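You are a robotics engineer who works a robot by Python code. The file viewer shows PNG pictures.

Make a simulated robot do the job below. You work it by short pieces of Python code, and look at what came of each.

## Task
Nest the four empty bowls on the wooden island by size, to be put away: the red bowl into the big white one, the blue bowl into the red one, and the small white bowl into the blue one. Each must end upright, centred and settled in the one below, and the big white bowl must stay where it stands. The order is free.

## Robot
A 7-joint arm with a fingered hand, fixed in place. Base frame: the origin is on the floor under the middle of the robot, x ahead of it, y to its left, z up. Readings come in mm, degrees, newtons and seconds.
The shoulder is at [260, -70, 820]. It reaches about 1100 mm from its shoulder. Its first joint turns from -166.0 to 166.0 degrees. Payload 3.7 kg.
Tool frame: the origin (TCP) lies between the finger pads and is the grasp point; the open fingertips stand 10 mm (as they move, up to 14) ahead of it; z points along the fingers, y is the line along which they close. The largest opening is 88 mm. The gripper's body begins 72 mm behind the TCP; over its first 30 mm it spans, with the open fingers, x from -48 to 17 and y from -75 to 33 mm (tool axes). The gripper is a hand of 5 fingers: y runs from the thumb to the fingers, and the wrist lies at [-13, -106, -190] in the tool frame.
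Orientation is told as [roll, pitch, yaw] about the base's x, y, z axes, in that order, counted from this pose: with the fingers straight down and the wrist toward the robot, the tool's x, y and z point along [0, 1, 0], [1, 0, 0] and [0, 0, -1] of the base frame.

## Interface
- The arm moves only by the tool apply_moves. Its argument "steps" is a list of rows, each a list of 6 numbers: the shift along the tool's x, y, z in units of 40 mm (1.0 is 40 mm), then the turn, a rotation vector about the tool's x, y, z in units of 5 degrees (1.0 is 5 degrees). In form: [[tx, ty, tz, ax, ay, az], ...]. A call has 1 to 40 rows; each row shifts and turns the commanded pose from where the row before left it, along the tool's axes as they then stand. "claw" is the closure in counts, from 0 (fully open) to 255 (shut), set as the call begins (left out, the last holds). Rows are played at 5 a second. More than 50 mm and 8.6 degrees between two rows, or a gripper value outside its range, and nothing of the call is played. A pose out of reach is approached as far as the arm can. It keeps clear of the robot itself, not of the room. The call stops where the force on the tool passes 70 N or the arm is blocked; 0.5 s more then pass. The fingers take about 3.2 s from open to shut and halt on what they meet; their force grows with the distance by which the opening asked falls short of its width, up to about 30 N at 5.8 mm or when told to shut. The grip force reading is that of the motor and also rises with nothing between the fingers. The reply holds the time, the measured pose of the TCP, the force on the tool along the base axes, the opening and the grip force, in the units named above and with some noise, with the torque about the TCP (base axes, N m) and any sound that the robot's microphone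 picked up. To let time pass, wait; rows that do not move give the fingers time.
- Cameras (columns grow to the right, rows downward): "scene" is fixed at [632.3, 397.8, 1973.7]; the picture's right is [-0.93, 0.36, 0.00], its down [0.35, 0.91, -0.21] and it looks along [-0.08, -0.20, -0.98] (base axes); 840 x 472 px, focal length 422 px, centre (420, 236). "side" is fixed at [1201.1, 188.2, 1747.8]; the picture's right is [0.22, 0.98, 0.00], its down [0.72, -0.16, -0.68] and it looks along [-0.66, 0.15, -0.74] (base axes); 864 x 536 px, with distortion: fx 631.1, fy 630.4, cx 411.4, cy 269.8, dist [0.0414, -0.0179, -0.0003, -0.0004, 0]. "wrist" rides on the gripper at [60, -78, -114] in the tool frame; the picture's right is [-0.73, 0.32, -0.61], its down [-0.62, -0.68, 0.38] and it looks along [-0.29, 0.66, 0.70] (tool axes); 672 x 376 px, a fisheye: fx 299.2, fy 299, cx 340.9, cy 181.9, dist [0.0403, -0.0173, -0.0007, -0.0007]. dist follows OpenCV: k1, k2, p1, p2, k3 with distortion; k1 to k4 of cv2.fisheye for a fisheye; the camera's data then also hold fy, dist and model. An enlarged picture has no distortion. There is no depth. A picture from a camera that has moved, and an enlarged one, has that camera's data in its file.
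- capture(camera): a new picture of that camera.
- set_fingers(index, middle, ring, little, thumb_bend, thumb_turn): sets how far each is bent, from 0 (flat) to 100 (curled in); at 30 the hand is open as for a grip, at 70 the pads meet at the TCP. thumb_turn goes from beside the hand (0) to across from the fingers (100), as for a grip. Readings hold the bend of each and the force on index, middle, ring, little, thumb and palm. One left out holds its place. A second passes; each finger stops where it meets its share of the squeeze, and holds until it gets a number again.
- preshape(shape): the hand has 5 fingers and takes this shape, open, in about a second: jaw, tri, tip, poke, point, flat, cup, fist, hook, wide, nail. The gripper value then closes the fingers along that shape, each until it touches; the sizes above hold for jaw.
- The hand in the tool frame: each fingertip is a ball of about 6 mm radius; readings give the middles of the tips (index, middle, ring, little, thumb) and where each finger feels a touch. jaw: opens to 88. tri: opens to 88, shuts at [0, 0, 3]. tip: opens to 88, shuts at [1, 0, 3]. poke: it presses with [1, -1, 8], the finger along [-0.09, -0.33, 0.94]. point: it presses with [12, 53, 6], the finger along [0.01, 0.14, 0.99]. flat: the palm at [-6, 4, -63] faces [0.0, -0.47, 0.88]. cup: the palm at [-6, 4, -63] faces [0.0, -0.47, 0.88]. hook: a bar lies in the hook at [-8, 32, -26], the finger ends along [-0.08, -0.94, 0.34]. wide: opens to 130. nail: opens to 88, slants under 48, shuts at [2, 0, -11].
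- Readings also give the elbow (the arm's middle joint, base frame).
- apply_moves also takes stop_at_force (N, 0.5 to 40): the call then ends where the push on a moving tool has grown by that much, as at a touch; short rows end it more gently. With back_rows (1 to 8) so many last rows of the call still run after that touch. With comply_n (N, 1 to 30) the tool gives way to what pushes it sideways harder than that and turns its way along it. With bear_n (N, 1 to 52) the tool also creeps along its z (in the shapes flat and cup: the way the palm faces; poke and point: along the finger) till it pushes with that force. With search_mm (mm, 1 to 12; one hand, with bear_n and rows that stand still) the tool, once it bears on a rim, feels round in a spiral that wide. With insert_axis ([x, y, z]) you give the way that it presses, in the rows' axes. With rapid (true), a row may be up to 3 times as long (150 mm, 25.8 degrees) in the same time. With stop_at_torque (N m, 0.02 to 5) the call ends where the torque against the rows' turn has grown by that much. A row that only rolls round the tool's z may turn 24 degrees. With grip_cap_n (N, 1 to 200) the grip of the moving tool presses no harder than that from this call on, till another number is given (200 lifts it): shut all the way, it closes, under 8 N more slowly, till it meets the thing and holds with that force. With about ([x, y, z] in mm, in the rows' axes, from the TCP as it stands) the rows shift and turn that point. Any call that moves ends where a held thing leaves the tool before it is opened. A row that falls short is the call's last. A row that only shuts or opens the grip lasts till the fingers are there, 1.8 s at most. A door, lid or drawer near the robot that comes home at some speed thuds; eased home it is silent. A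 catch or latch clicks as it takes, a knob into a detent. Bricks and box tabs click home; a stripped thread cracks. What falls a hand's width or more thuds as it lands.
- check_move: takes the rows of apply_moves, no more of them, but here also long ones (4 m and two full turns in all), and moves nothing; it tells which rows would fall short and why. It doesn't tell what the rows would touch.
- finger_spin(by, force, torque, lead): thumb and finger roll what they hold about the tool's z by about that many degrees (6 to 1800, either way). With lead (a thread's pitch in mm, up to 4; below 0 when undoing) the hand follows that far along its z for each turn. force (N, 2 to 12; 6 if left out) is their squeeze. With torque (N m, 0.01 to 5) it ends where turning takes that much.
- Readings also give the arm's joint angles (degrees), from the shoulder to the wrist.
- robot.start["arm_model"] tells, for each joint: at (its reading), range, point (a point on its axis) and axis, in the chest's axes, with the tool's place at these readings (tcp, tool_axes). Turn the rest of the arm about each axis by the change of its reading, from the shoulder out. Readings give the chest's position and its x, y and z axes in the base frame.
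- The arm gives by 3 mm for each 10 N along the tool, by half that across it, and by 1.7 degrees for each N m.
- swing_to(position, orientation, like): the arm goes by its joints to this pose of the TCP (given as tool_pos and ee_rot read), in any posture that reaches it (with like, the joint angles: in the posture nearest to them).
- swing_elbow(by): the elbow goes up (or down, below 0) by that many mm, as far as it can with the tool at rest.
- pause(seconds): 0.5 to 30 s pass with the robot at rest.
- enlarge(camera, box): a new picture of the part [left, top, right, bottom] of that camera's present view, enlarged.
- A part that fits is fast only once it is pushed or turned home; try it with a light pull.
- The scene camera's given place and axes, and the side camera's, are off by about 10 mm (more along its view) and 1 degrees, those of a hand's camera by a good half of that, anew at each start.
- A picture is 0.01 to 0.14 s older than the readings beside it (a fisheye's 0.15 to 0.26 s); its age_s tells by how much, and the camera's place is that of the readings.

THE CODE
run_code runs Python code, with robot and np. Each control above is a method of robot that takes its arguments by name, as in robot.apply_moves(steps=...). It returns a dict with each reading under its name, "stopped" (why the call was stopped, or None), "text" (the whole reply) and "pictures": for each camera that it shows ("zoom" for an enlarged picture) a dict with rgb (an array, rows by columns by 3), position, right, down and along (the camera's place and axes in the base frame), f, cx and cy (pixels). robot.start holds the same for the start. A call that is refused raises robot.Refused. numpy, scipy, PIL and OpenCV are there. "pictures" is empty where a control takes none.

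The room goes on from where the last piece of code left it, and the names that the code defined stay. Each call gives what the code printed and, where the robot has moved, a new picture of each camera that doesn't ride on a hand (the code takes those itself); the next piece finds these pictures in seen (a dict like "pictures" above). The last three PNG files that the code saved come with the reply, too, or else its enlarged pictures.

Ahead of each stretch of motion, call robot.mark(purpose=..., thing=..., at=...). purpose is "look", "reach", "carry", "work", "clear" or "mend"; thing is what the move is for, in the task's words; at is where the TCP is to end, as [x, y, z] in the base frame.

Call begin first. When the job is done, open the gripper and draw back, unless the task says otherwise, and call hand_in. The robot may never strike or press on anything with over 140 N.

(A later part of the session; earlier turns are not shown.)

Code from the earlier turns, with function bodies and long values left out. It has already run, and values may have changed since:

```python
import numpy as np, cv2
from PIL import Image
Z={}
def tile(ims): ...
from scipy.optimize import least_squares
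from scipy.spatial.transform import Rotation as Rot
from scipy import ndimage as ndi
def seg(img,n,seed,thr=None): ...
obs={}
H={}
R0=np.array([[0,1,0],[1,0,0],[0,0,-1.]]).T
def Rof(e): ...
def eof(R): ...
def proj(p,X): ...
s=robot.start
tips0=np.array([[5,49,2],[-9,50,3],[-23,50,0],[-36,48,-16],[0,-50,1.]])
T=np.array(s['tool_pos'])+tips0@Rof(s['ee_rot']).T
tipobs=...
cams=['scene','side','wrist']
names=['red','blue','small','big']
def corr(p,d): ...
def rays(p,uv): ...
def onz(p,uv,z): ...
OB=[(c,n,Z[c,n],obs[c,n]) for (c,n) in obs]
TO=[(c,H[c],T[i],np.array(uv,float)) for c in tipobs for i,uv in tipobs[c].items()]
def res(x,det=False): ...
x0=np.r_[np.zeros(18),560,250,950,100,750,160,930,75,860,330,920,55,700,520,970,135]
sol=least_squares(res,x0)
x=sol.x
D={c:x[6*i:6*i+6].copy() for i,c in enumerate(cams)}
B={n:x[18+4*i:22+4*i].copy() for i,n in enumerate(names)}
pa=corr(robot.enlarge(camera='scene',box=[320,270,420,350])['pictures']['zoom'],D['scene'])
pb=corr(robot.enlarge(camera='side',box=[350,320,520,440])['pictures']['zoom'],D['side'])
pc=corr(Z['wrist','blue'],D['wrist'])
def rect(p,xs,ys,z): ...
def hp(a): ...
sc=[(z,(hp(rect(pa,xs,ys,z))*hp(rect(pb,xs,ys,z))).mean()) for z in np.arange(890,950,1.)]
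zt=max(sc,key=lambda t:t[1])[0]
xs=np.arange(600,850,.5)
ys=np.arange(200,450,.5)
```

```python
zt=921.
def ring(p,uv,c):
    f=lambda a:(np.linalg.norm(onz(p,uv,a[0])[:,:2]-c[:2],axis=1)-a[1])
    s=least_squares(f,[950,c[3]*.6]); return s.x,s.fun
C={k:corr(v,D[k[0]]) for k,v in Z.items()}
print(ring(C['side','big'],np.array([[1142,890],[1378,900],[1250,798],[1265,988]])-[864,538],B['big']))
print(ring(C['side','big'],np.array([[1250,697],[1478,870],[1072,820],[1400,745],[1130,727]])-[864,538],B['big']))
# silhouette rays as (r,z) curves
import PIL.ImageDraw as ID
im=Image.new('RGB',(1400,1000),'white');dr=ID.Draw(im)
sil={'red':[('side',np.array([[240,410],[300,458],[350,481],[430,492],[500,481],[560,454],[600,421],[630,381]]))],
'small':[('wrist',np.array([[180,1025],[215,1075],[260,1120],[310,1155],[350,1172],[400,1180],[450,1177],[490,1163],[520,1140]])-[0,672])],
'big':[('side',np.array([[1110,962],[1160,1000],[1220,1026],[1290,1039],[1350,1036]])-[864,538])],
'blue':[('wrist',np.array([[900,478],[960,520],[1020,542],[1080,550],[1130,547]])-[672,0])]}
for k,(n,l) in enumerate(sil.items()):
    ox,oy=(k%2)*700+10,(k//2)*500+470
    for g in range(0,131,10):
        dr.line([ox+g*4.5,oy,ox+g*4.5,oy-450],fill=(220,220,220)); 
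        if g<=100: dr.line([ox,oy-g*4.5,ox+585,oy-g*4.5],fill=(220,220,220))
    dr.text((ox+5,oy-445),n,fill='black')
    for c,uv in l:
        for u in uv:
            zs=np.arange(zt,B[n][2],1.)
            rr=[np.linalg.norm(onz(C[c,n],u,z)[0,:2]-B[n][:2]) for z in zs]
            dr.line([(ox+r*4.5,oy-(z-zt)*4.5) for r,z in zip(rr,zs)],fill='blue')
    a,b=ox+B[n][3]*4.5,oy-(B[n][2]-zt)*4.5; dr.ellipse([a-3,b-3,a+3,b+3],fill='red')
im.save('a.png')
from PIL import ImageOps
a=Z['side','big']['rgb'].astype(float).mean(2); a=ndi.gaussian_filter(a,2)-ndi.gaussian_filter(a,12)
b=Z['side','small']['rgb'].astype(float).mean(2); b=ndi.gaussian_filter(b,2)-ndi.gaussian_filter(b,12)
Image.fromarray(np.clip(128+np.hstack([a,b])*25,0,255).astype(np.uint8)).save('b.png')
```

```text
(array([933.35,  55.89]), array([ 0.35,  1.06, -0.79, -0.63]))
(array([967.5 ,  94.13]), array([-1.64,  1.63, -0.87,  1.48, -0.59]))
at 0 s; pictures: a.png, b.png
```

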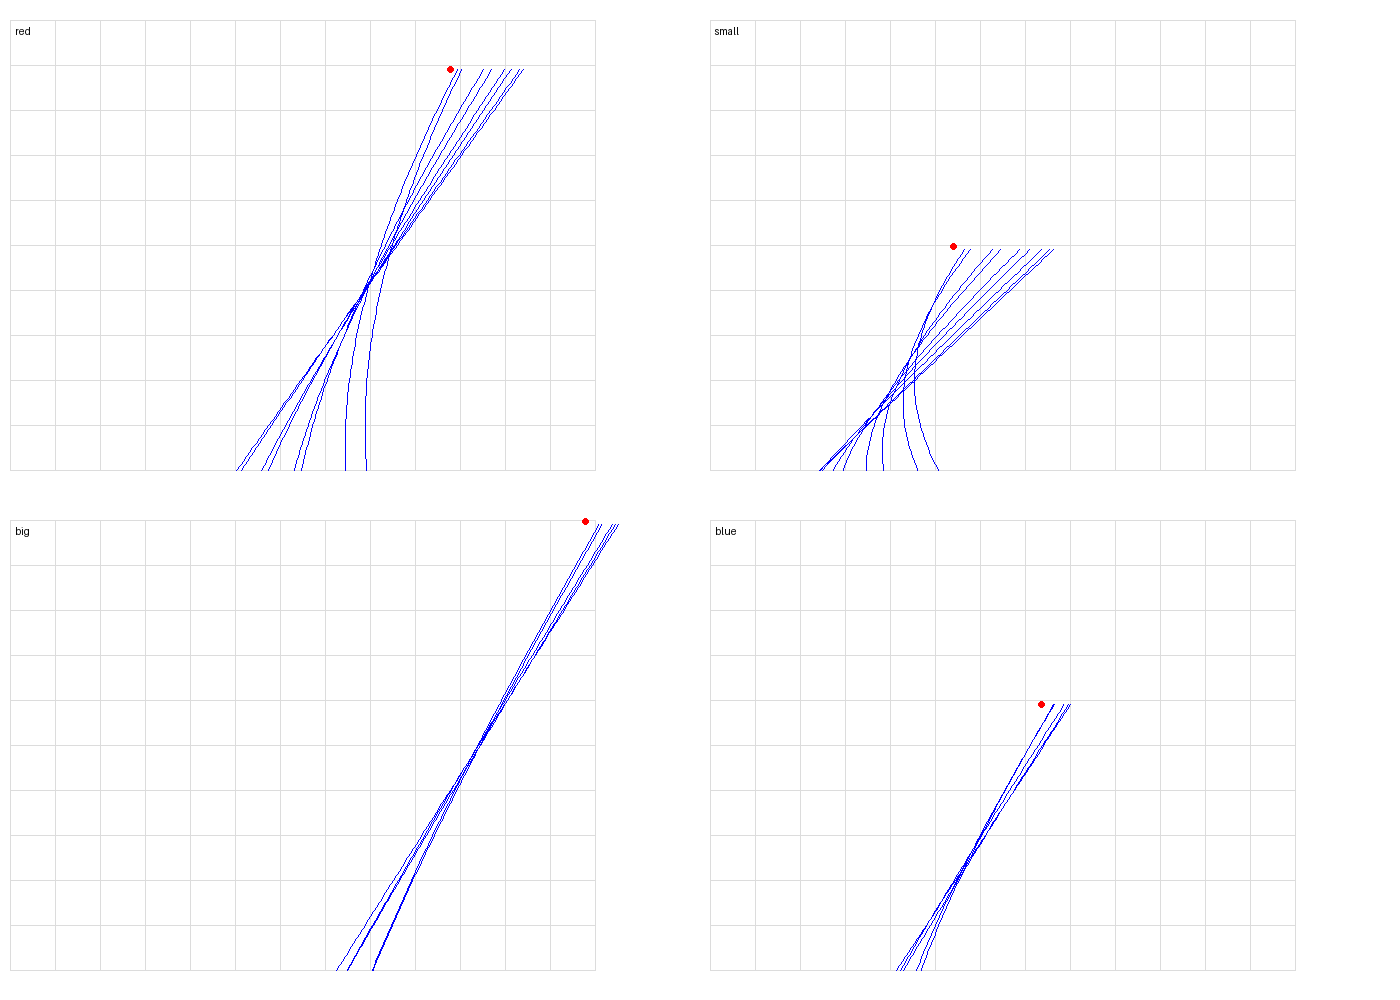

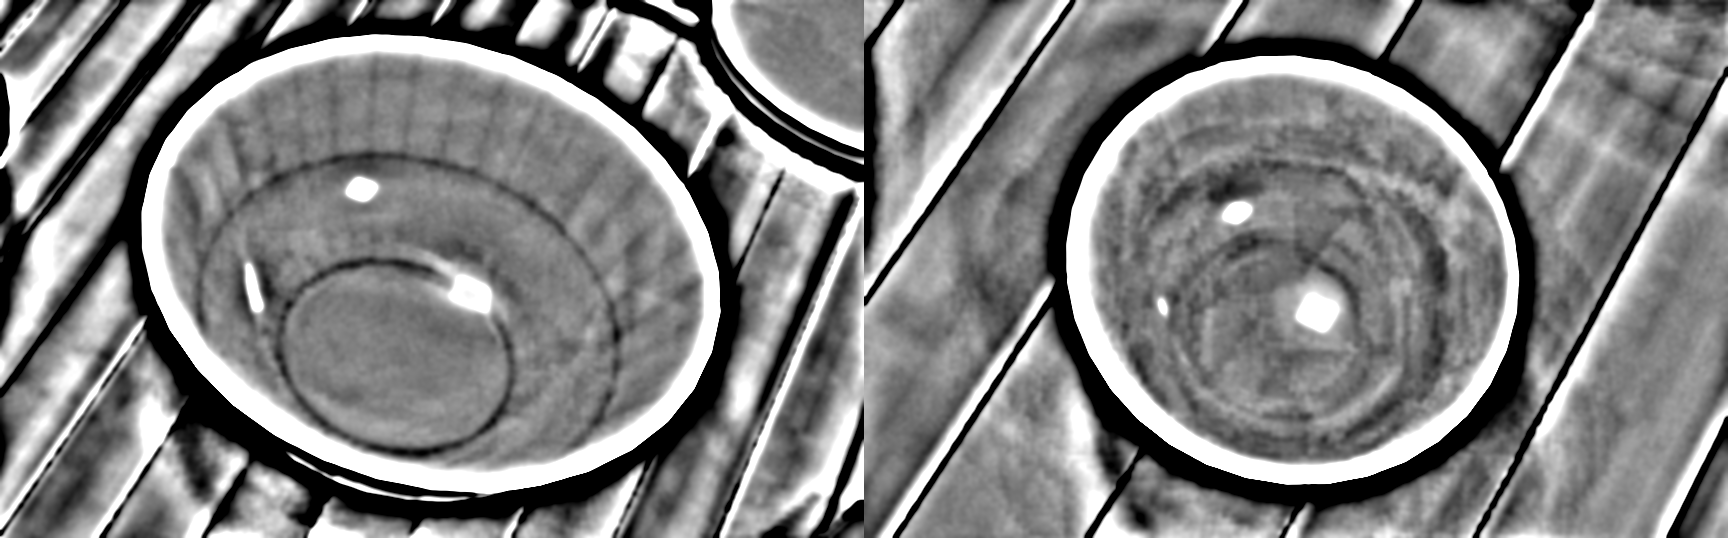

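```python
HC={c:corr(H[c],D[c]) for c in H}
def tri(l):
    A=np.zeros((3,3));b=np.zeros(3);L=[]
    for p,uv in l:
        d=rays(p,uv)[0];M=np.eye(3)-np.outer(d,d);A+=M;b+=M@p['position'];L.append((M,p['position']))
    X=np.linalg.solve(A,b); return X,[round(float(np.linalg.norm(M@(X-o))),1) for M,o in L]
J={'iDIP':dict(scene=(190,380),side=(446,369),wrist=(354,92)),'iPIP':dict(scene=(208,333),side=(424,280),wrist=(402,66)),
'iMCP':dict(scene=(230,234),side=(348,124)),'tIP':dict(scene=(467,265),side=(468,147),wrist=(210,478)),
'tMCP':dict(scene=(435,210),side=(408,83),wrist=(380,410)),'tCMC':dict(scene=(398,142),wrist=(620,230)),
'mDIP':dict(scene=(140,349),side=(374,403)),'mPIP':dict(scene=(138,297),side=(335,314)),'mMCP':dict(scene=(196,175),side=(260,142))}
Rs=Rof(s['ee_rot']);Ps=np.array(s['tool_pos'])
for k,v in J.items():
    X,e=tri([(HC[c],uv) for c,uv in v.items()]); print(k,Rs.T@(X-Ps),e)
a=robot.enlarge(camera='scene',box=[340,0,720,260])
b=robot.enlarge(camera='side',box=[0,0,400,300])
```

```text
iDIP [ 12.15  44.01 -10.76] [0.3, 0.1, 0.3]
iPIP [ 13.51  36.8  -30.87] [0.0, 0.5, 0.5]
iMCP [ 10.01  25.79 -65.37] [0.5, 0.5]
tIP [  8.13 -44.74 -16.3 ] [0.4, 0.1, 0.4]
tMCP [  4.03 -35.17 -41.69] [1.8, 1.2, 2.6]
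tCMC [  9.54 -24.11 -81.31] [1.5, 1.5]
mDIP [ -2.15  54.7  -11.17] [0.0, 0.0]
mPIP [ -1.84  52.37 -34.43] [0.1, 0.1]
mMCP [ -9.2   28.72 -65.7 ] [0.6, 0.6]
at 0 s; pictures: 022_zoom.png, 023_zoom.png
```

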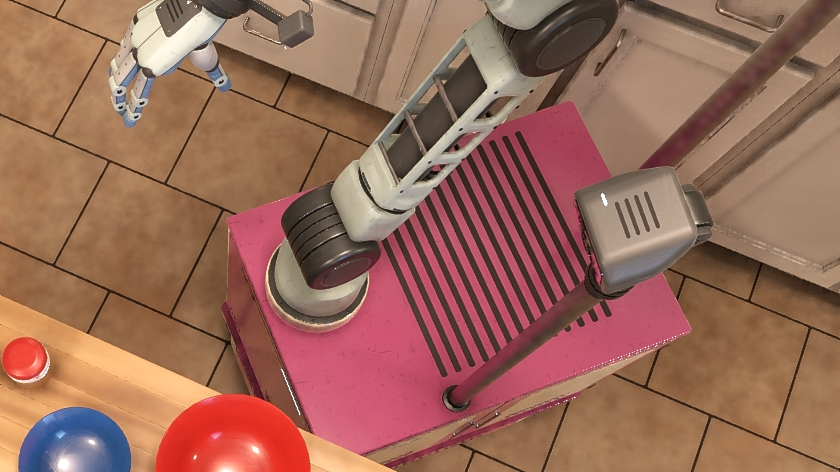

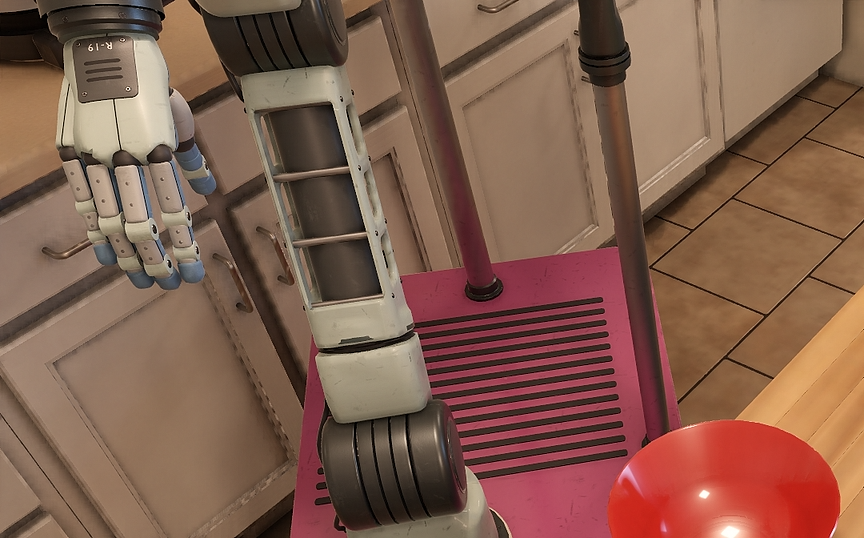

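```python
from scipy.spatial.transform import Slerp
from scipy.interpolate import PchipInterpolator
def Rgrip(yaw,tilt): return Rof([0,-tilt,yaw])
print(Rgrip(80,31))
cmdP=np.array([500.5,-69.4,1301.6]); cmdR=Rof([0,0,0])
def rows_from(poses,P=None,R=None):
    P=cmdP.copy() if P is None else P; R=cmdR.copy() if R is None else R
    rows=[]
    for p,r in poses:
        rows.append(np.r_[R.T@(p-P)/40,np.degrees(Rot.from_matrix(R.T@r).as_rotvec())/5].tolist()); P,R=p,r
    return rows
def path(pts,R1=None,v=36,blend=45,rspan=(0,1),ease=3,w=6.5):
    """polyline from the commanded pose with rounded corners, eased at both ends"""
    pts=[cmdP.copy()]+[np.array(p,float) for p in pts]; R1=cmdR if R1 is None else R1
    Q=[pts[0]]
    for a,b,c in zip(pts,pts[1:],pts[2:]):
        la,lc=np.linalg.norm(a-b),np.linalg.norm(c-b)
        p0=b+(a-b)/la*min(blend,la*.5);p2=b+(c-b)/lc*min(blend,lc*.5)
        Q+=[(1-t)**2*p0+2*t*(1-t)*b+t*t*p2 for t in np.linspace(0,1,15)]
    Q=np.array(Q+[pts[-1]]); S=np.r_[0,np.cumsum(np.linalg.norm(np.diff(Q,axis=0),axis=1)+1e-9)]; L=S[-1]
    rv=Rot.from_matrix(cmdR.T@R1).as_rotvec(); ang=np.degrees(np.linalg.norm(rv))
    need=max(L/v,ang/w/(rspan[1]-rspan[0]))
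    for n in range(1,200):
        i=np.arange(n); wt=np.minimum(1,np.minimum(i+1,n-i)/ease)
        if wt.sum()>=need: break
    u=np.cumsum(wt)/wt.sum()
    return [(np.array([np.interp(t*L,S,Q[:,k]) for k in range(3)]),cmdR@Rot.from_rotvec(rv*np.clip((t-rspan[0])/(rspan[1]-rspan[0]),0,1)).as_matrix()) for t in u]
def go(poses,hold=0,**kw):
    global cmdP,cmdR,last
    last=robot.apply_moves(steps=rows_from(poses)+[[0]*6]*hold,**kw)
    if poses: cmdP,cmdR=poses[-1][0].copy(),poses[-1][1].copy()
    if last['stopped']: cmdP,cmdR=np.array(last['tool_pos']),Rof(last['ee_rot'])
    print(last['text']); print('cmd',cmdP,eof(cmdR)); return last
WALL={'red':21,'blue':25,'small':22,'big':26}
def grasp_pose(n,yaw,tilt,depth,t=3.5):
    b=B[n];a=np.radians(WALL[n]);f=np.array([np.cos(np.radians(yaw)),np.sin(np.radians(yaw)),0])
    R=Rgrip(yaw,tilt)
    X=b[:3]-f*(b[3]-t/2-depth*np.sin(a))-np.array([0,0,depth*np.cos(a)])
    return X-R@np.array([-1,0,3.]),R
Pg,Rg=grasp_pose('red',80,31,25); print(Pg)
pre=Pg-Rg[:,2]*65
ps=path([Pg-Rg[:,2]*140,pre],Rg,rspan=(0,.9)); print(len(ps))
print(robot.check_move(steps=rows_from(ps+[(Pg,Rg)]))['text'])
sp={c:corr(robot.start['pictures'][c],D[c]) for c in ('scene','side')}
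print('pole foot',tri([(sp['scene'],(550,218)),(sp['side'],(332,262))]),'collar',tri([(sp['scene'],(630,158)),(sp['side'],(298,35))]),'timer',tri([(sp['scene'],(312,196)),(sp['side'],(207,449))]))
```

```text
[[-0.98  0.15  0.09]
 [ 0.17  0.84  0.51]
 [ 0.    0.52 -0.86]]
[538.25 166.38 989.26]
17
every row is in reach
fingertips at the last pose, as now bent (base frame): [[541.0, 210.0, 1014.0], [556.0, 209.0, 1013.0], [569.0, 205.0, 1016.0], [580.0, 193.0, 1029.0], [532.0, 125.0, 964.0]]
pole foot (array([ 71.94, 213.18, 550.88]), [9.4, 9.4]) collar (array([ 113.82,  223.15, 1182.05]), [6.2, 6.2]) timer (array([763.59,   5.58, 971.6 ]), [1.5, 1.5])
at 0 s; pictures: scene, side
```

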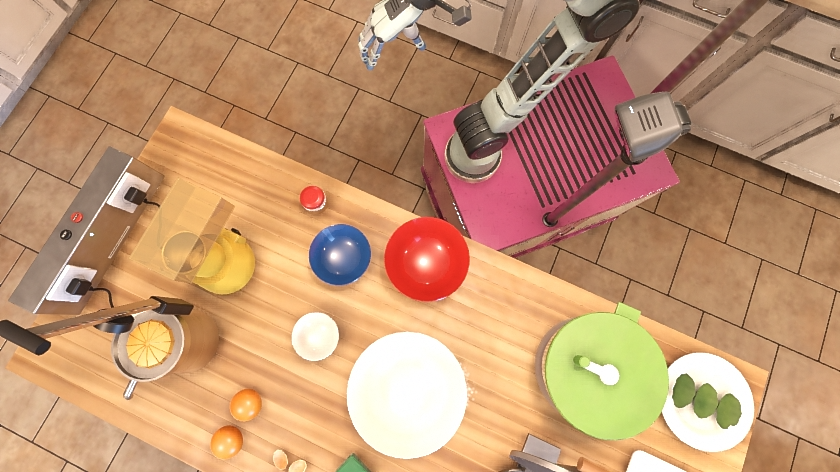

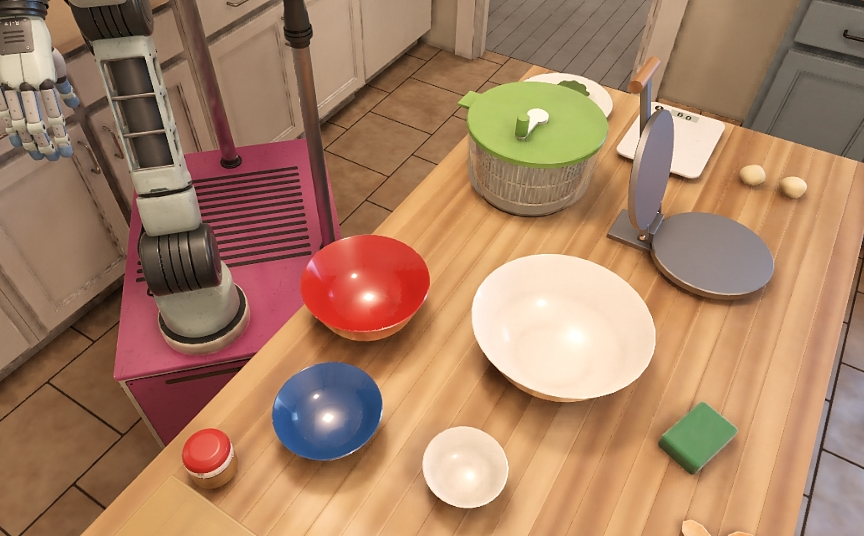

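```python
robot.mark(purpose='reach',thing='red bowl',at=Pg.tolist())
r=robot.preshape(shape='tri')
go(ps,claw=140)
w=robot.capture(camera='wrist')['pictures']['wrist']; Image.fromarray(w['rgb']).save('w.png')
def zoom(c,X,half):
    p=corr(robot.start['pictures'][c],D[c]); u=proj(p,X)[0]; h=half*p['f']/((np.array(X)-p['position'])@p['along'])
    Hh,Ww=p['rgb'].shape[:2]
    box=[int(max(0,u[0]-h)),int(max(0,u[1]-h)),int(min(Ww,u[0]+h)),int(min(Hh,u[1]+h))]
    return robot.enlarge(camera=c,box=box)['pictures']['zoom']
def tipsW(r=None):
    r=r or last; return np.array(r['tool_pos'])+np.array(r['fingertips'])@Rof(r['ee_rot']).T
def look(X,half,mark=True):
    out={}
    for c,fn in (('scene','a'),('side','b')):
        p=zoom(c,X,half); out[c]=p; im=p['rgb'].copy()
        if mark:
            for a in proj(corr(p,D[c]),tipsW()): cv2.circle(im,(int(a[0]),int(a[1])),2,(0,255,0),-1)
        Image.fromarray(im).save(fn+'.png')
    return out
L1=look(cmdP,100)
```

```text
clock: 5.4
tool_pos: [533.4, 134.8, 1045.4]
ee_rot: [0.1, -30.9, 79.6]
wrist_force: [0.5, -0.3, -0.1]
torque: [-0.02, 0.04, 0.02]
gripper_width: 39.2
grasp_force: 0.0
shape: tri
bend: [52.0, 52.0, 95.0, 96.0, 52.0, 100.0]
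finger forces: [0.1, 0.0, 0.1, 0.0, 0.1, 0.0]
fingertips: [[7.5, 25.8, 3.7], [-6.7, 24.9, 2.7], [-21.0, -6.0, -45.6], [-30.4, -6.6, -52.2], [-0.3, -26.6, 2.7]]
joint angles: [-75.4, -39.7, -40.9, 134.7, 41.7, 32.9, -76.7]
elbow: [221.6, -342.8, 1198.5]
joints allow a turn about the tool's z of: [140.0, -200.0]
chest position: [260.8, -0.4, 819.4]
chest axes: [[1.0, 0.0, -0.0008], [0.0, 1.0, 0.0007], [0.0008, -0.0007, 1.0]]
cmd [ 532.44  133.41 1044.98] [ -0. -31.  80.]
at 5 s; pictures: scene, side, w.png, a.png, b.png
```

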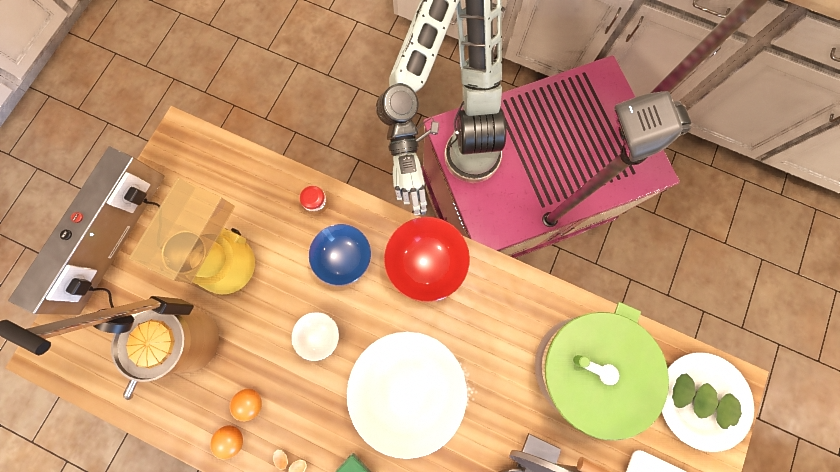

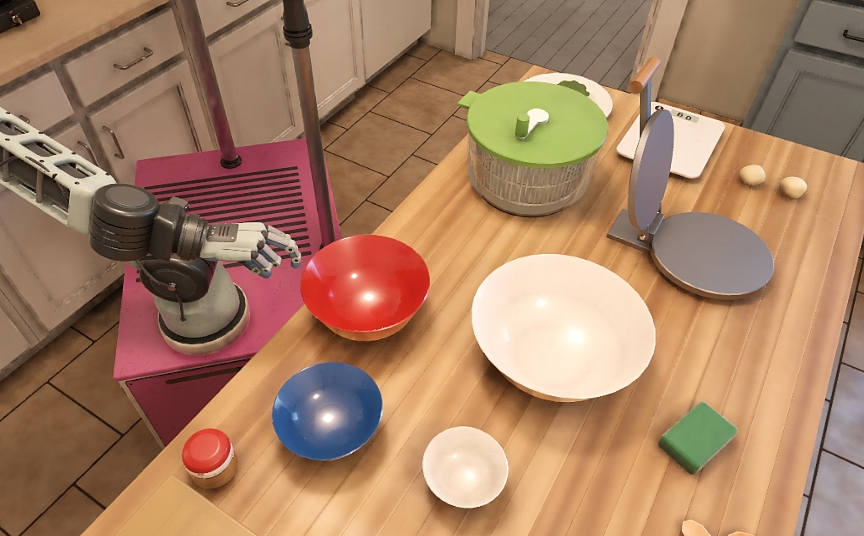

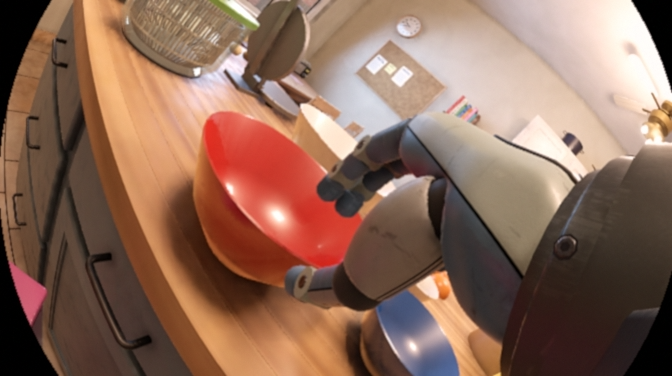

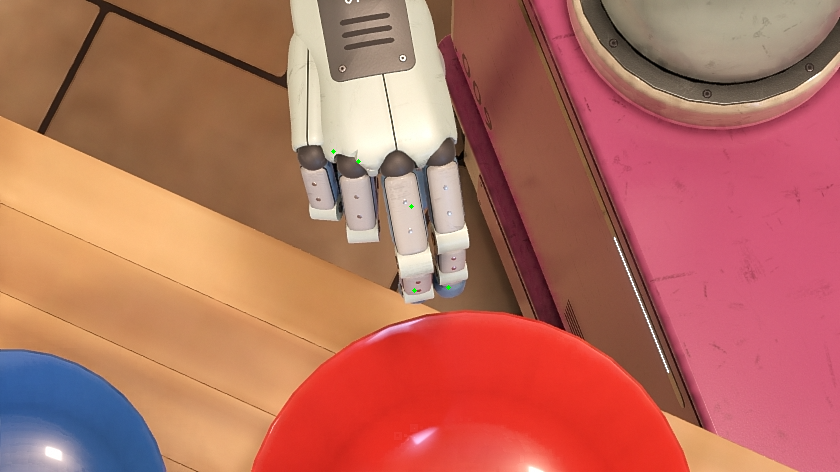

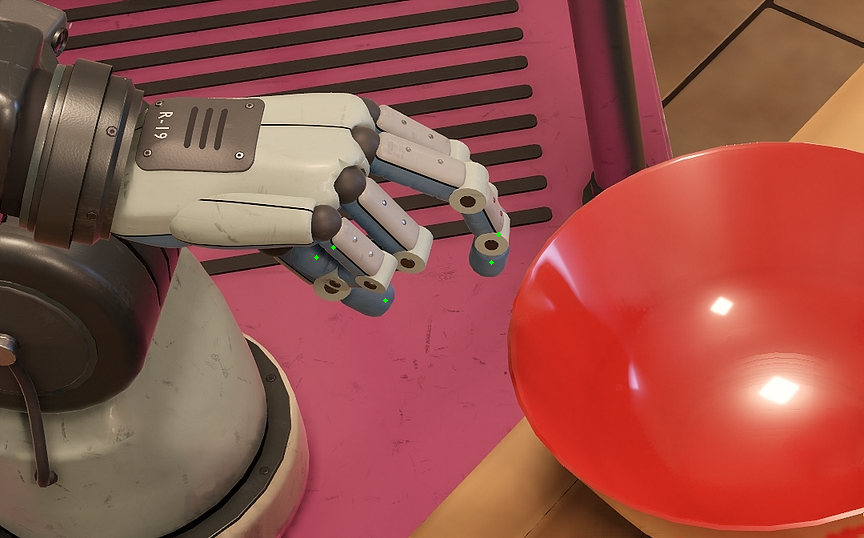

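```python
wz=robot.enlarge(camera='wrist',box=[180,95,430,320])['pictures']['zoom']
wc=corr(wz,D['wrist'])
def circ(b,nrm=(0,0,1),n=90):
    nrm=np.array(nrm,float);nrm/=np.linalg.norm(nrm);e1=np.cross([0,1,0],nrm);e1/=np.linalg.norm(e1);e2=np.cross(nrm,e1)
    t=np.linspace(0,2*np.pi,n,endpoint=False); return b[:3]+b[3]*(np.outer(np.cos(t),e1)+np.outer(np.sin(t),e2))
def dots(im,p,X,col=(0,255,0),r=1):
    for a in proj(p,X):
        if abs(a).max()<5000: cv2.circle(im,(int(round(a[0])),int(round(a[1]))),r,col,-1)
im=wz['rgb'].copy(); dots(im,wc,circ(B['red'])); dots(im,wc,circ(np.r_[B['red'][:2],zt,44]),(0,255,255)); dots(im,wc,circ(np.r_[B['red'][:2],zt+40,79]),(255,255,0)); dots(im,wc,tipsW(),r=2)
Image.fromarray(im).resize((1344,1344),Image.LANCZOS).save('w.png')
Rl=Rof(last['ee_rot']);Pl=np.array(last['tool_pos'])
ps_=corr(L1['side'],D['side'])
def ontoolx(p,uv,xv):
    o=Rl.T@(p['position']-Pl);d=Rl.T@rays(p,uv)[0]; return o+d*(xv-o[0])/d[0]
print('ringPIP',ontoolx(ps_,(409,263),-29),'littlePIP',ontoolx(ps_,(370,285),-41),'midPIP',ontoolx(ps_,(468,201),-15),'midDIP',ontoolx(ps_,(491,245),-14),'tIP',ontoolx(ps_,(332,289),-6))
```

```text
ringPIP [-29.    17.33 -31.25] littlePIP [-41.     8.25 -39.32] midPIP [-15.    44.4  -33.95] midDIP [-14.    36.   -10.81] tIP [ -6.  -34.  -17.6]
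at 5 s; pictures: w.png
```

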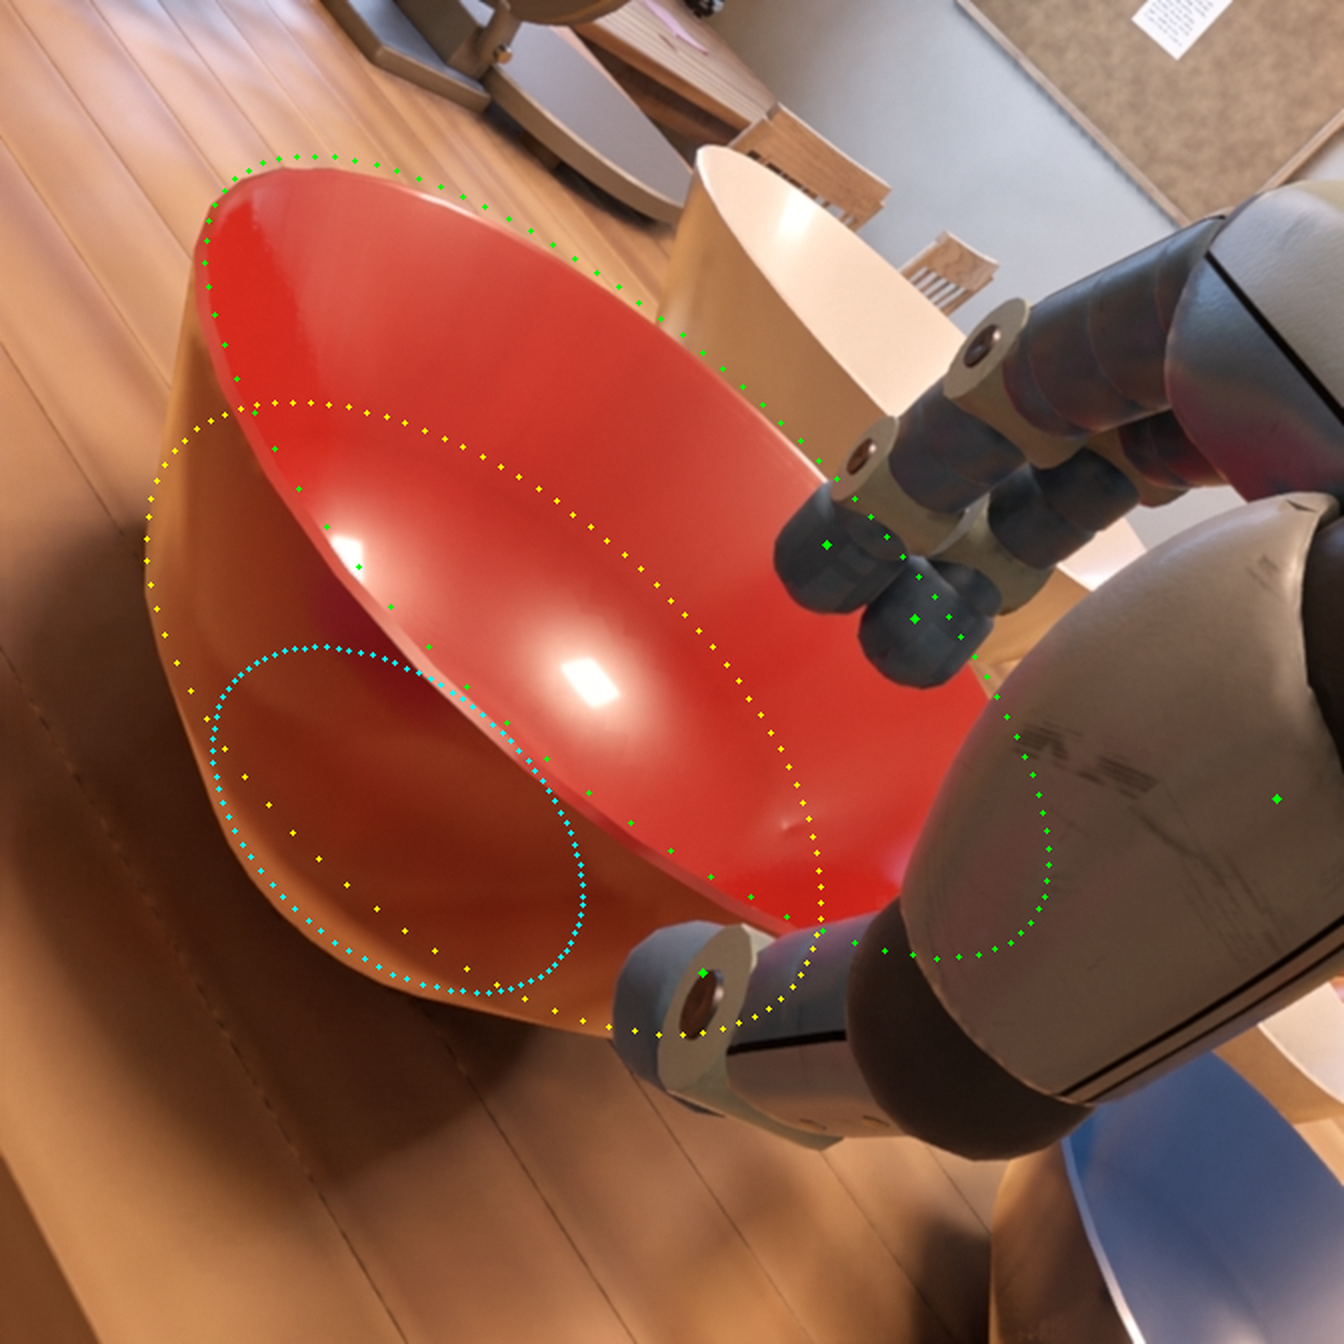

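```python
o=np.array([[196,260],[198,300],[212,360],[250,440],[300,525],[360,607],[430,690],[520,765],[600,832],[700,897],[210,208],[245,177],[300,166],[380,176],[450,203],[540,250],[640,318],[730,392],[810,472]])/2.
OB.append(('wrist','red',wz,o))
Tn=Pl+np.array([[7,25.5,3],[-7,25.5,3]])@Rl.T
TO+= [('side',L1['side'],Tn[1],np.array([488.,259])),('scene',L1['scene'],Tn[0],np.array([451.,284])),('wrist',wz,Tn[0],np.array([832,555.])/2),('wrist',wz,Tn[1],np.array([920,628.])/2)]
sol=least_squares(res,x); x=sol.x; res(x,True)
print(x[:18].reshape(3,6)); print(x[18:].reshape(4,4))
D={c:x[6*i:6*i+6].copy() for i,c in enumerate(cams)}
B={n:x[18+4*i:22+4*i].copy() for i,n in enumerate(names)}
```

```text
scene red 0.03 0.41
scene blue 0.11 0.13
scene small 0.03 0.08
scene big 0.07 0.21
side red 0.22 0.35
side blue -0.02 0.11
side small 0.06 0.1
side big -0.1 0.27
wrist red -0.63 0.66
wrist blue -0.08 0.12
wrist small -0.1 0.13
wrist big -0.04 0.31
wrist red -0.07 0.45
scene [ 0.7 -1.7]
scene [-1.6 -1.7]
scene [ 1.7 -1.6]
side [-0.2 -0.6]
side [-0.1 -1.1]
side [ 0.6 -0.9]
side [1.2 0.8]
side [-1.3 -1.2]
wrist [-0.7  1.3]
wrist [-0.8  0.7]
wrist [-1.1  1.1]
wrist [-0.5 -2.1]
side [ 1.2 -0.3]
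scene [-1.4 -0.2]
wrist [-0.2 -0.6]
wrist [-0.7 -0.8]
[[ 4.6  -5.47  1.73  0.05 -0.04 -0.81]
 [ 0.54 -2.82 13.18 -0.79 -0.35 -0.02]
 [ 7.28  0.5  -1.78 -0.45  0.55 -0.34]]
[[ 555.09  254.34 1007.1    98.3 ]
 [ 745.03  169.25  977.69   74.12]
 [ 858.92  330.6   967.86   54.33]
 [ 698.37  515.4  1017.31  128.37]]
at 5 s; pictures: none, as the robot has not moved
```

```python
zt=918.5
def grasp_pose(n,yaw,tilt,depth,t=3.5):
    b=B[n];a=np.radians(WALL[n]);f=np.array([np.cos(np.radians(yaw)),np.sin(np.radians(yaw)),0])
    R=Rgrip(yaw,tilt)
    X=b[:3]-f*(b[3]-t/2-depth*np.sin(a))-np.array([0,0,depth*np.cos(a)])
    return X-R@np.array([0,0,3.]),R
Pg,Rg=grasp_pose('red',80,31,18)
Pg=Pg-np.array([.4,.6,0])
robot.mark(purpose='reach',thing='red bowl',at=Pg.tolist())
go(path([Pg],Rg,v=20,ease=2),claw=175)
if not last['stopped'] and max(last['finger forces'])<1 and np.linalg.norm(last['wrist_force'])<3:
    go([],hold=3,claw=255)
L2=look(cmdP,110)
wz=robot.enlarge(camera='wrist',box=[180,60,470,350])['pictures']['zoom']; Image.fromarray(wz['rgb']).save('w.png')
```

```text
clock: 6.9
tool_pos: [540.1, 163.3, 994.2]
ee_rot: [0.1, -30.9, 79.6]
wrist_force: [-1.2, -0.9, -0.1]
torque: [0.02, -0.01, 0.01]
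gripper_width: 27.1
grasp_force: 0.1
shape: tri
bend: [57.0, 58.0, 95.0, 96.0, 59.0, 100.0]
finger forces: [0.1, 0.0, 0.0, 0.0, 0.0, 0.0]
fingertips: [[7.2, 20.0, 2.5], [-7.3, 20.3, 2.9], [-21.6, -5.9, -46.7], [-31.0, -7.0, -51.0], [-0.2, -19.8, 2.1]]
joint angles: [-86.2, -39.5, -48.0, 139.6, 46.3, 22.7, -84.5]
elbow: [271.1, -345.8, 1196.3]
joints allow a turn about the tool's z of: [130.0, -210.0]
chest position: [260.8, -0.4, 819.3]
chest axes: [[1.0, 0.0, -0.0008], [0.0, 1.0, 0.0007], [0.0008, -0.0007, 1.0]]
cmd [538.78 163.49 992.86] [ -0. -31.  80.]
clock: 9.2
tool_pos: [541.0, 163.2, 995.2]
ee_rot: [0.0, -31.1, 79.7]
wrist_force: [1.1, 1.7, -0.2]
mean force: [-0.03, 0.7, 0.11]
torque: [-0.01, 0.0, -0.02]
gripper_width: 2.3
grasp_force: 30.0
shape: tri
bend: [69.0, 68.0, 99.0, 100.0, 73.0, 100.0]
finger forces: [14.0, 12.6, 0.1, 0.0, 26.0, 0.0]
fingertips: [[7.1, 7.1, 2.6], [-7.5, 8.8, 2.4], [-21.8, -6.0, -50.4], [-29.3, -6.1, -57.2], [-0.5, -0.8, -0.4]]
touch: [[7.1, 4.2, 2.8], [-6.6, 5.2, 1.9], -, -, [0.6, 2.8, 1.6]]
joint angles: [-86.5, -39.6, -48.1, 139.6, 46.4, 22.5, -84.7]
elbow: [273.1, -344.4, 1192.9]
joints allow a turn about the tool's z of: [130.0, -210.0]
chest position: [260.8, -0.4, 819.3]
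chest axes: [[1.0, 0.0, -0.0009], [0.0, 1.0, 0.0007], [0.0009, -0.0007, 1.0]]
cmd [538.78 163.49 992.86] [ -0. -31.  80.]
at 9 s; pictures: scene, side, a.png, b.png, w.png
```

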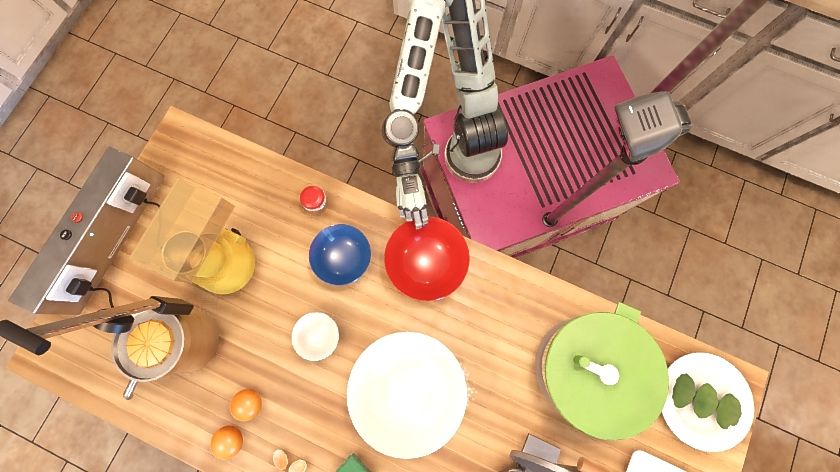

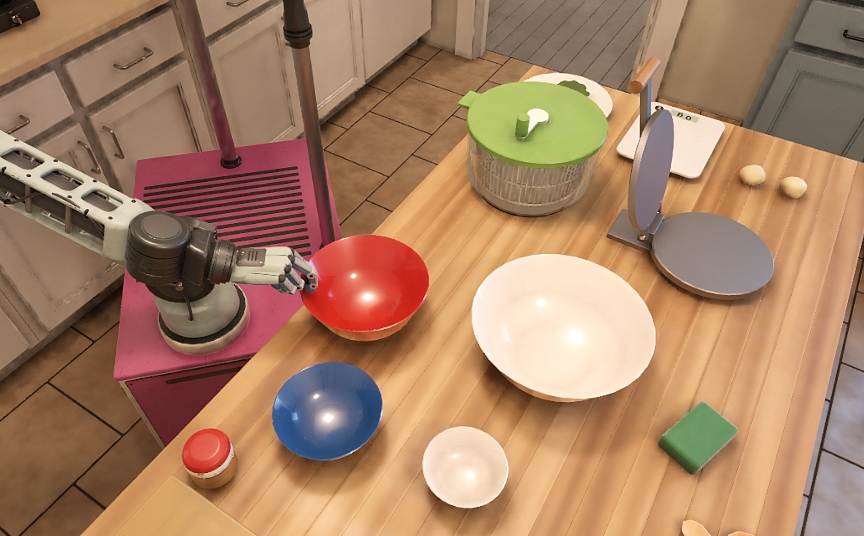

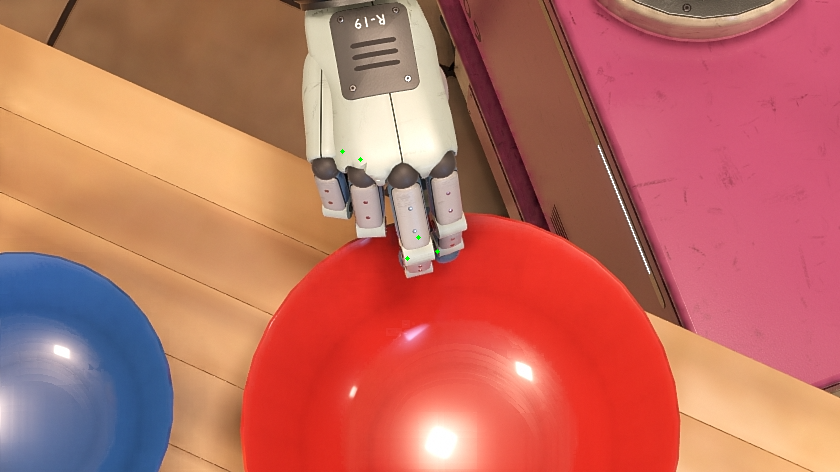

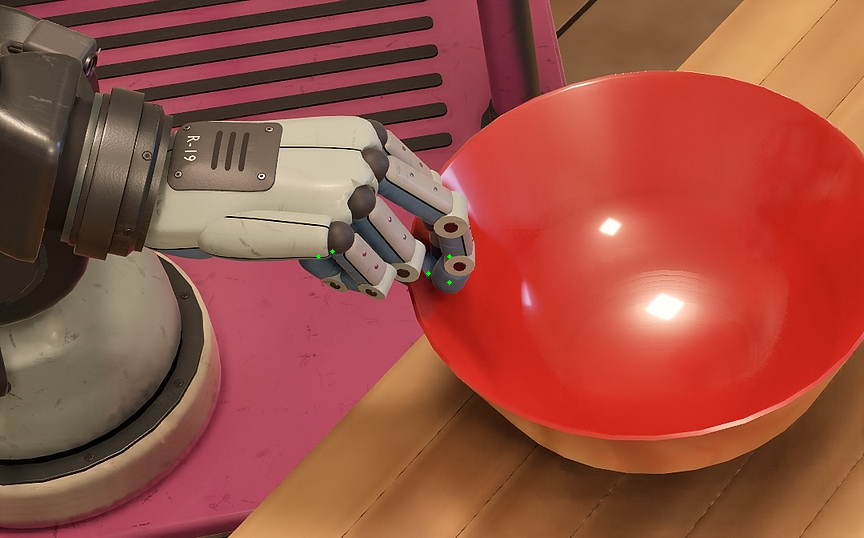

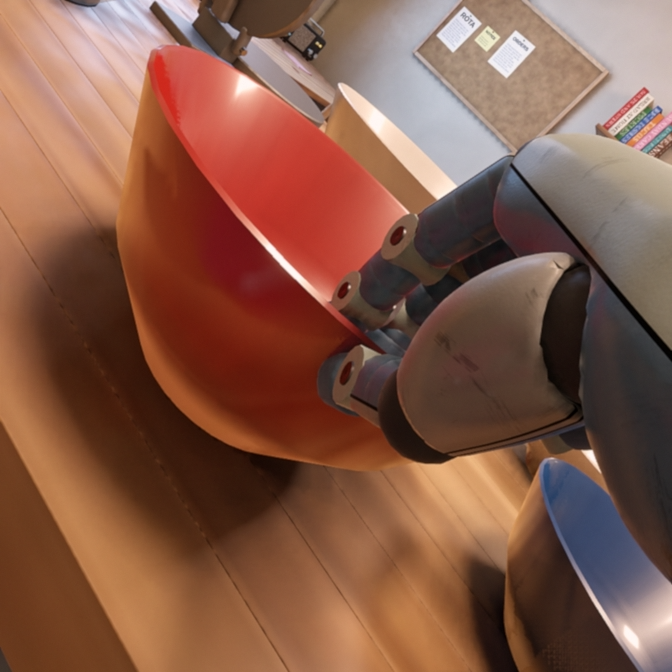

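```python
robot.mark(purpose='carry',thing='red bowl',at=(Pg+np.r_[B['big'][:2]-B['red'][:2],25]).tolist())
go(path([cmdP+[0,0,45]],v=12,ease=3),hold=2)
def rimfit(n,guess,items,r=None):
    r=r or B[n][3]
    def f(a):
        nr=np.array([a[3],a[4],1.]);nr/=np.linalg.norm(nr);out=[]
        for p,o in items:
            d=rays(p,o);P=p['position']+d*(((a[:3]-p['position'])@nr)/(d@nr))[:,None]
            out.append(np.linalg.norm(P-a[:3],axis=1)-r)
        return np.concatenate(out)
    s=least_squares(f,np.r_[guess,0,0],loss='soft_l1',f_scale=1.,x_scale=[1,1,1,.01,.01])
    s=least_squares(f,s.x,loss='cauchy',f_scale=.5,x_scale=[1,1,1,.01,.01])
    nr=np.r_[s.x[3:],1];nr/=np.linalg.norm(nr)
    print(n,'centre',s.x[:3],'normal',nr.round(3).tolist(),'tilt',np.degrees(np.arccos(nr[2])).round(1),'inl',(abs(s.fun)<1).mean().round(2))
    return s.x[:3],nr
def seg2(img,n,c,roi=None):
    f=cv2.GaussianBlur(img,(0,0),0.8).astype(float)+1
    R,G,Bl=f[...,0],f[...,1],f[...,2]
    if n=='red': m=(G/R<0.45)&(Bl/R<0.40)&(R>120)&(Bl/G>0.7)&(Bl/G<1.35)
    elif n=='blue': m=(Bl/R>0.95)
    else: m=(Bl/R>(0.75 if c=='scene' else .68))&(R>170)&(Bl/R<1.05)
    if roi is not None: m&=roi
    m=ndi.binary_fill_holes(ndi.binary_opening(m,iterations=1))
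    cc=max(cv2.findContours(m.astype(np.uint8),cv2.RETR_EXTERNAL,cv2.CHAIN_APPROX_NONE)[0],key=cv2.contourArea)[:,0].astype(float)
    h,w=m.shape; cc=cc[(cc[:,0]>2)&(cc[:,0]<w-3)&(cc[:,1]>2)&(cc[:,1]<h-3)]
    return cc[::max(1,len(cc)//150)]
def measure(n,guess,half=None):
    guess=np.array(guess,float);items=[];pics=[]
    for c in ('scene','side'):
        p=zoom(c,guess,half or B[n][3]*1.35);q=corr(p,D[c])
        roi=np.zeros(p['rgb'].shape[:2],np.uint8); cv2.fillPoly(roi,[proj(q,circ(np.r_[guess,B[n][3]+25])).astype(np.int32)],1)
        items.append((q,seg2(p['rgb'],n,c,roi>0)));pics.append(p)
    cen,nr=rimfit(n,guess,items)
    for (q,o),fn in zip(items,'ab'):
        im=q['rgb'].copy();dots(im,q,circ(np.r_[cen,B[n][3]],nr));Image.fromarray(im).save(fn+'.png')
    return cen,nr
cen,nr=measure('red',B['red'][:3]+[0,0,35])
def wlook(box=[180,60,470,350]):
    wz=robot.enlarge(camera='wrist',box=box)['pictures']['zoom']; Image.fromarray(wz['rgb']).save('w.png'); return wz
wz2=wlook()
```

```text
clock: 10.9
tool_pos: [540.0, 163.9, 1038.9]
ee_rot: [0.1, -31.1, 80.0]
wrist_force: [0.3, -0.1, 0.3]
torque: [-0.01, -0.01, 0.02]
gripper_width: 1.1
grasp_force: 30.0
shape: tri
bend: [73.0, 71.0, 100.0, 100.0, 80.0, 100.0]
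finger forces: [0.1, 0.1, 0.1, 0.0, 0.1, 0.0]
fingertips: [[5.5, -0.6, -0.5], [-9.2, 5.9, 1.0], [-21.0, -3.5, -54.8], [-31.2, -3.6, -60.1], [-0.8, 5.6, -2.4]]
joint angles: [-80.6, -37.5, -42.6, 134.5, 44.1, 29.0, -78.3]
elbow: [244.8, -330.2, 1208.7]
joints allow a turn about the tool's z of: [130.0, -200.0]
chest position: [260.8, -0.4, 819.3]
chest axes: [[1.0, 0.0, -0.0009], [0.0, 1.0, 0.0007], [0.0009, -0.0007, 1.0]]
stopped in row 7: the held thing left the tool; the commanded pose is now the measured one
cmd [ 540.   163.9 1038.9] [  0.1 -31.1  80. ]
red centre [ 553.87  248.89 1007.36] normal [-0.008, 0.004, 1.0] tilt 0.5 inl 0.56
at 11 s; pictures: scene, side, a.png, b.png, w.png
```

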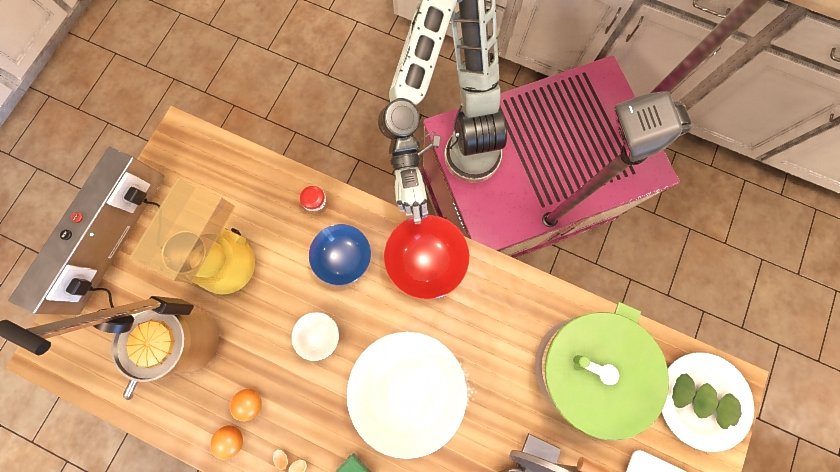

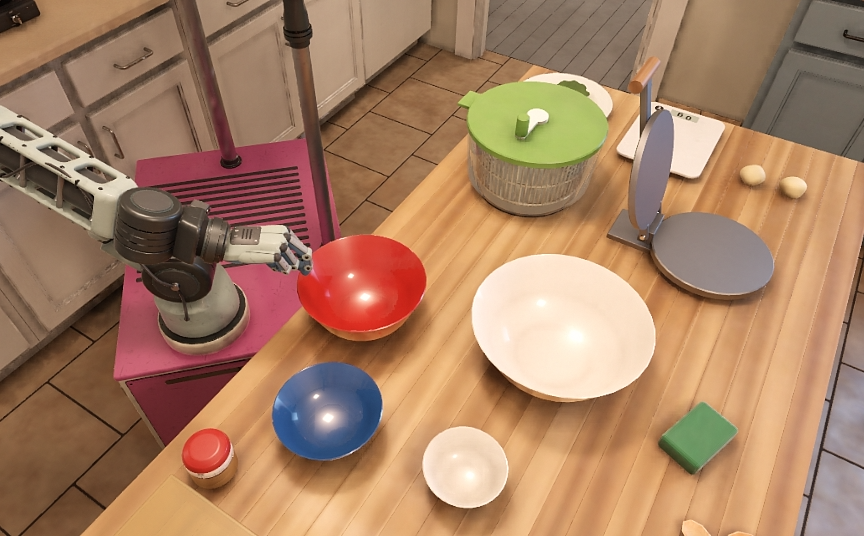

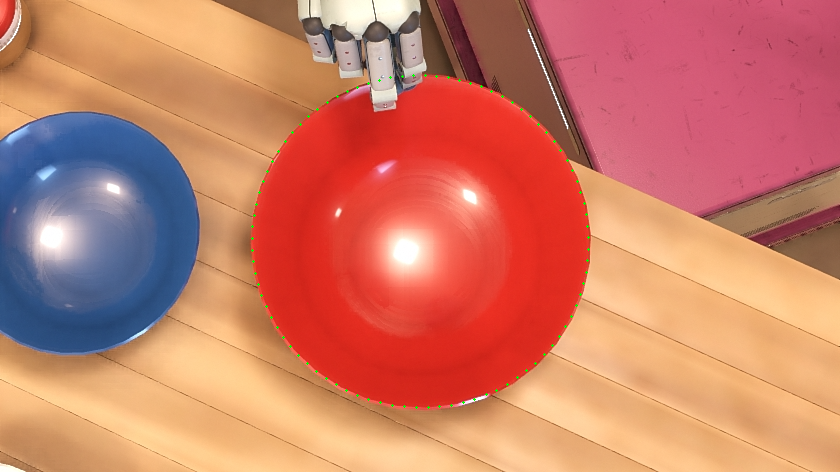

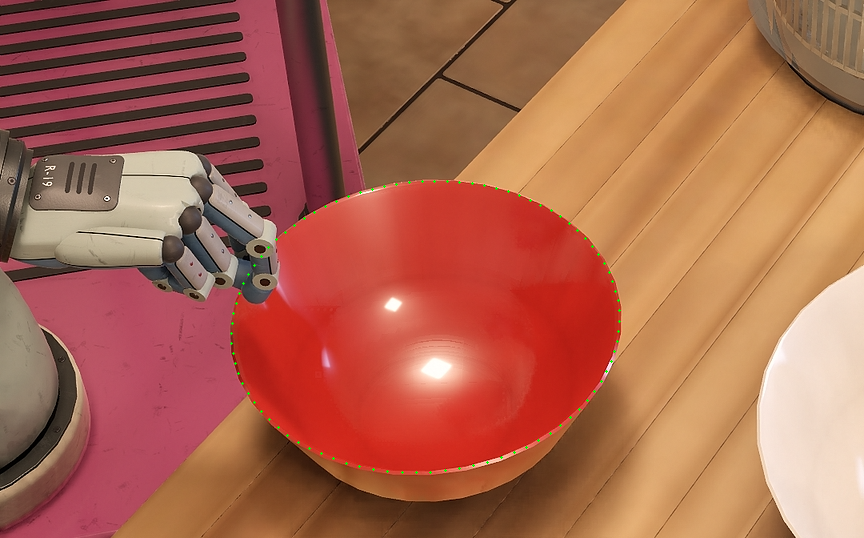

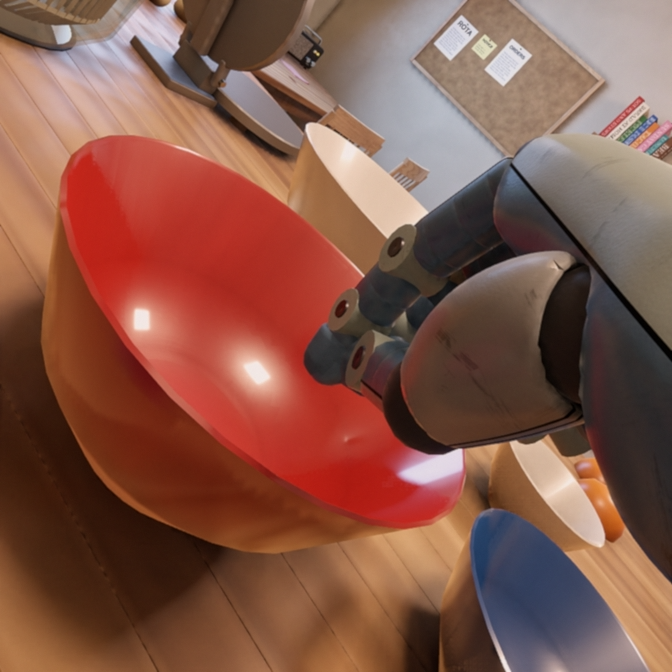

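```python
B['red'][:2]=[553.9,248.9]
robot.mark(purpose='mend',thing='red bowl',at=[540,172,968])
last=robot.set_fingers(index=84,middle=84,thumb_bend=35); print(last['text'])
L3=look(cmdP+[0,-20,20],70)
wz3=wlook([240,120,450,350])
```

```text
clock: 12.2
tool_pos: [539.8, 163.5, 1039.0]
ee_rot: [0.1, -31.1, 80.0]
wrist_force: [-0.3, 0.0, 0.0]
mean force: [0.24, -0.26, 0.03]
torque: [0.01, -0.01, 0.02]
gripper_width: 22.9
grasp_force: 0.2
shape: fingers
bend: [80.0, 82.0, 100.0, 100.0, 33.0, 100.0]
finger forces: [0.0, 0.1, 0.0, 0.1, 0.0, 0.0]
fingertips: [[3.8, -10.6, -12.2], [-8.0, -9.8, -16.7], [-21.0, -3.5, -54.8], [-31.2, -3.6, -60.1], [-9.1, -43.0, 2.4]]
joint angles: [-80.6, -37.5, -42.6, 134.5, 44.1, 29.0, -78.3]
elbow: [245.4, -331.6, 1209.1]
chest position: [260.8, -0.4, 819.3]
chest axes: [[1.0, 0.0, -0.0008], [0.0, 1.0, 0.0007], [0.0008, -0.0007, 1.0]]
at 12 s; pictures: scene, side, a.png, b.png, w.png
```

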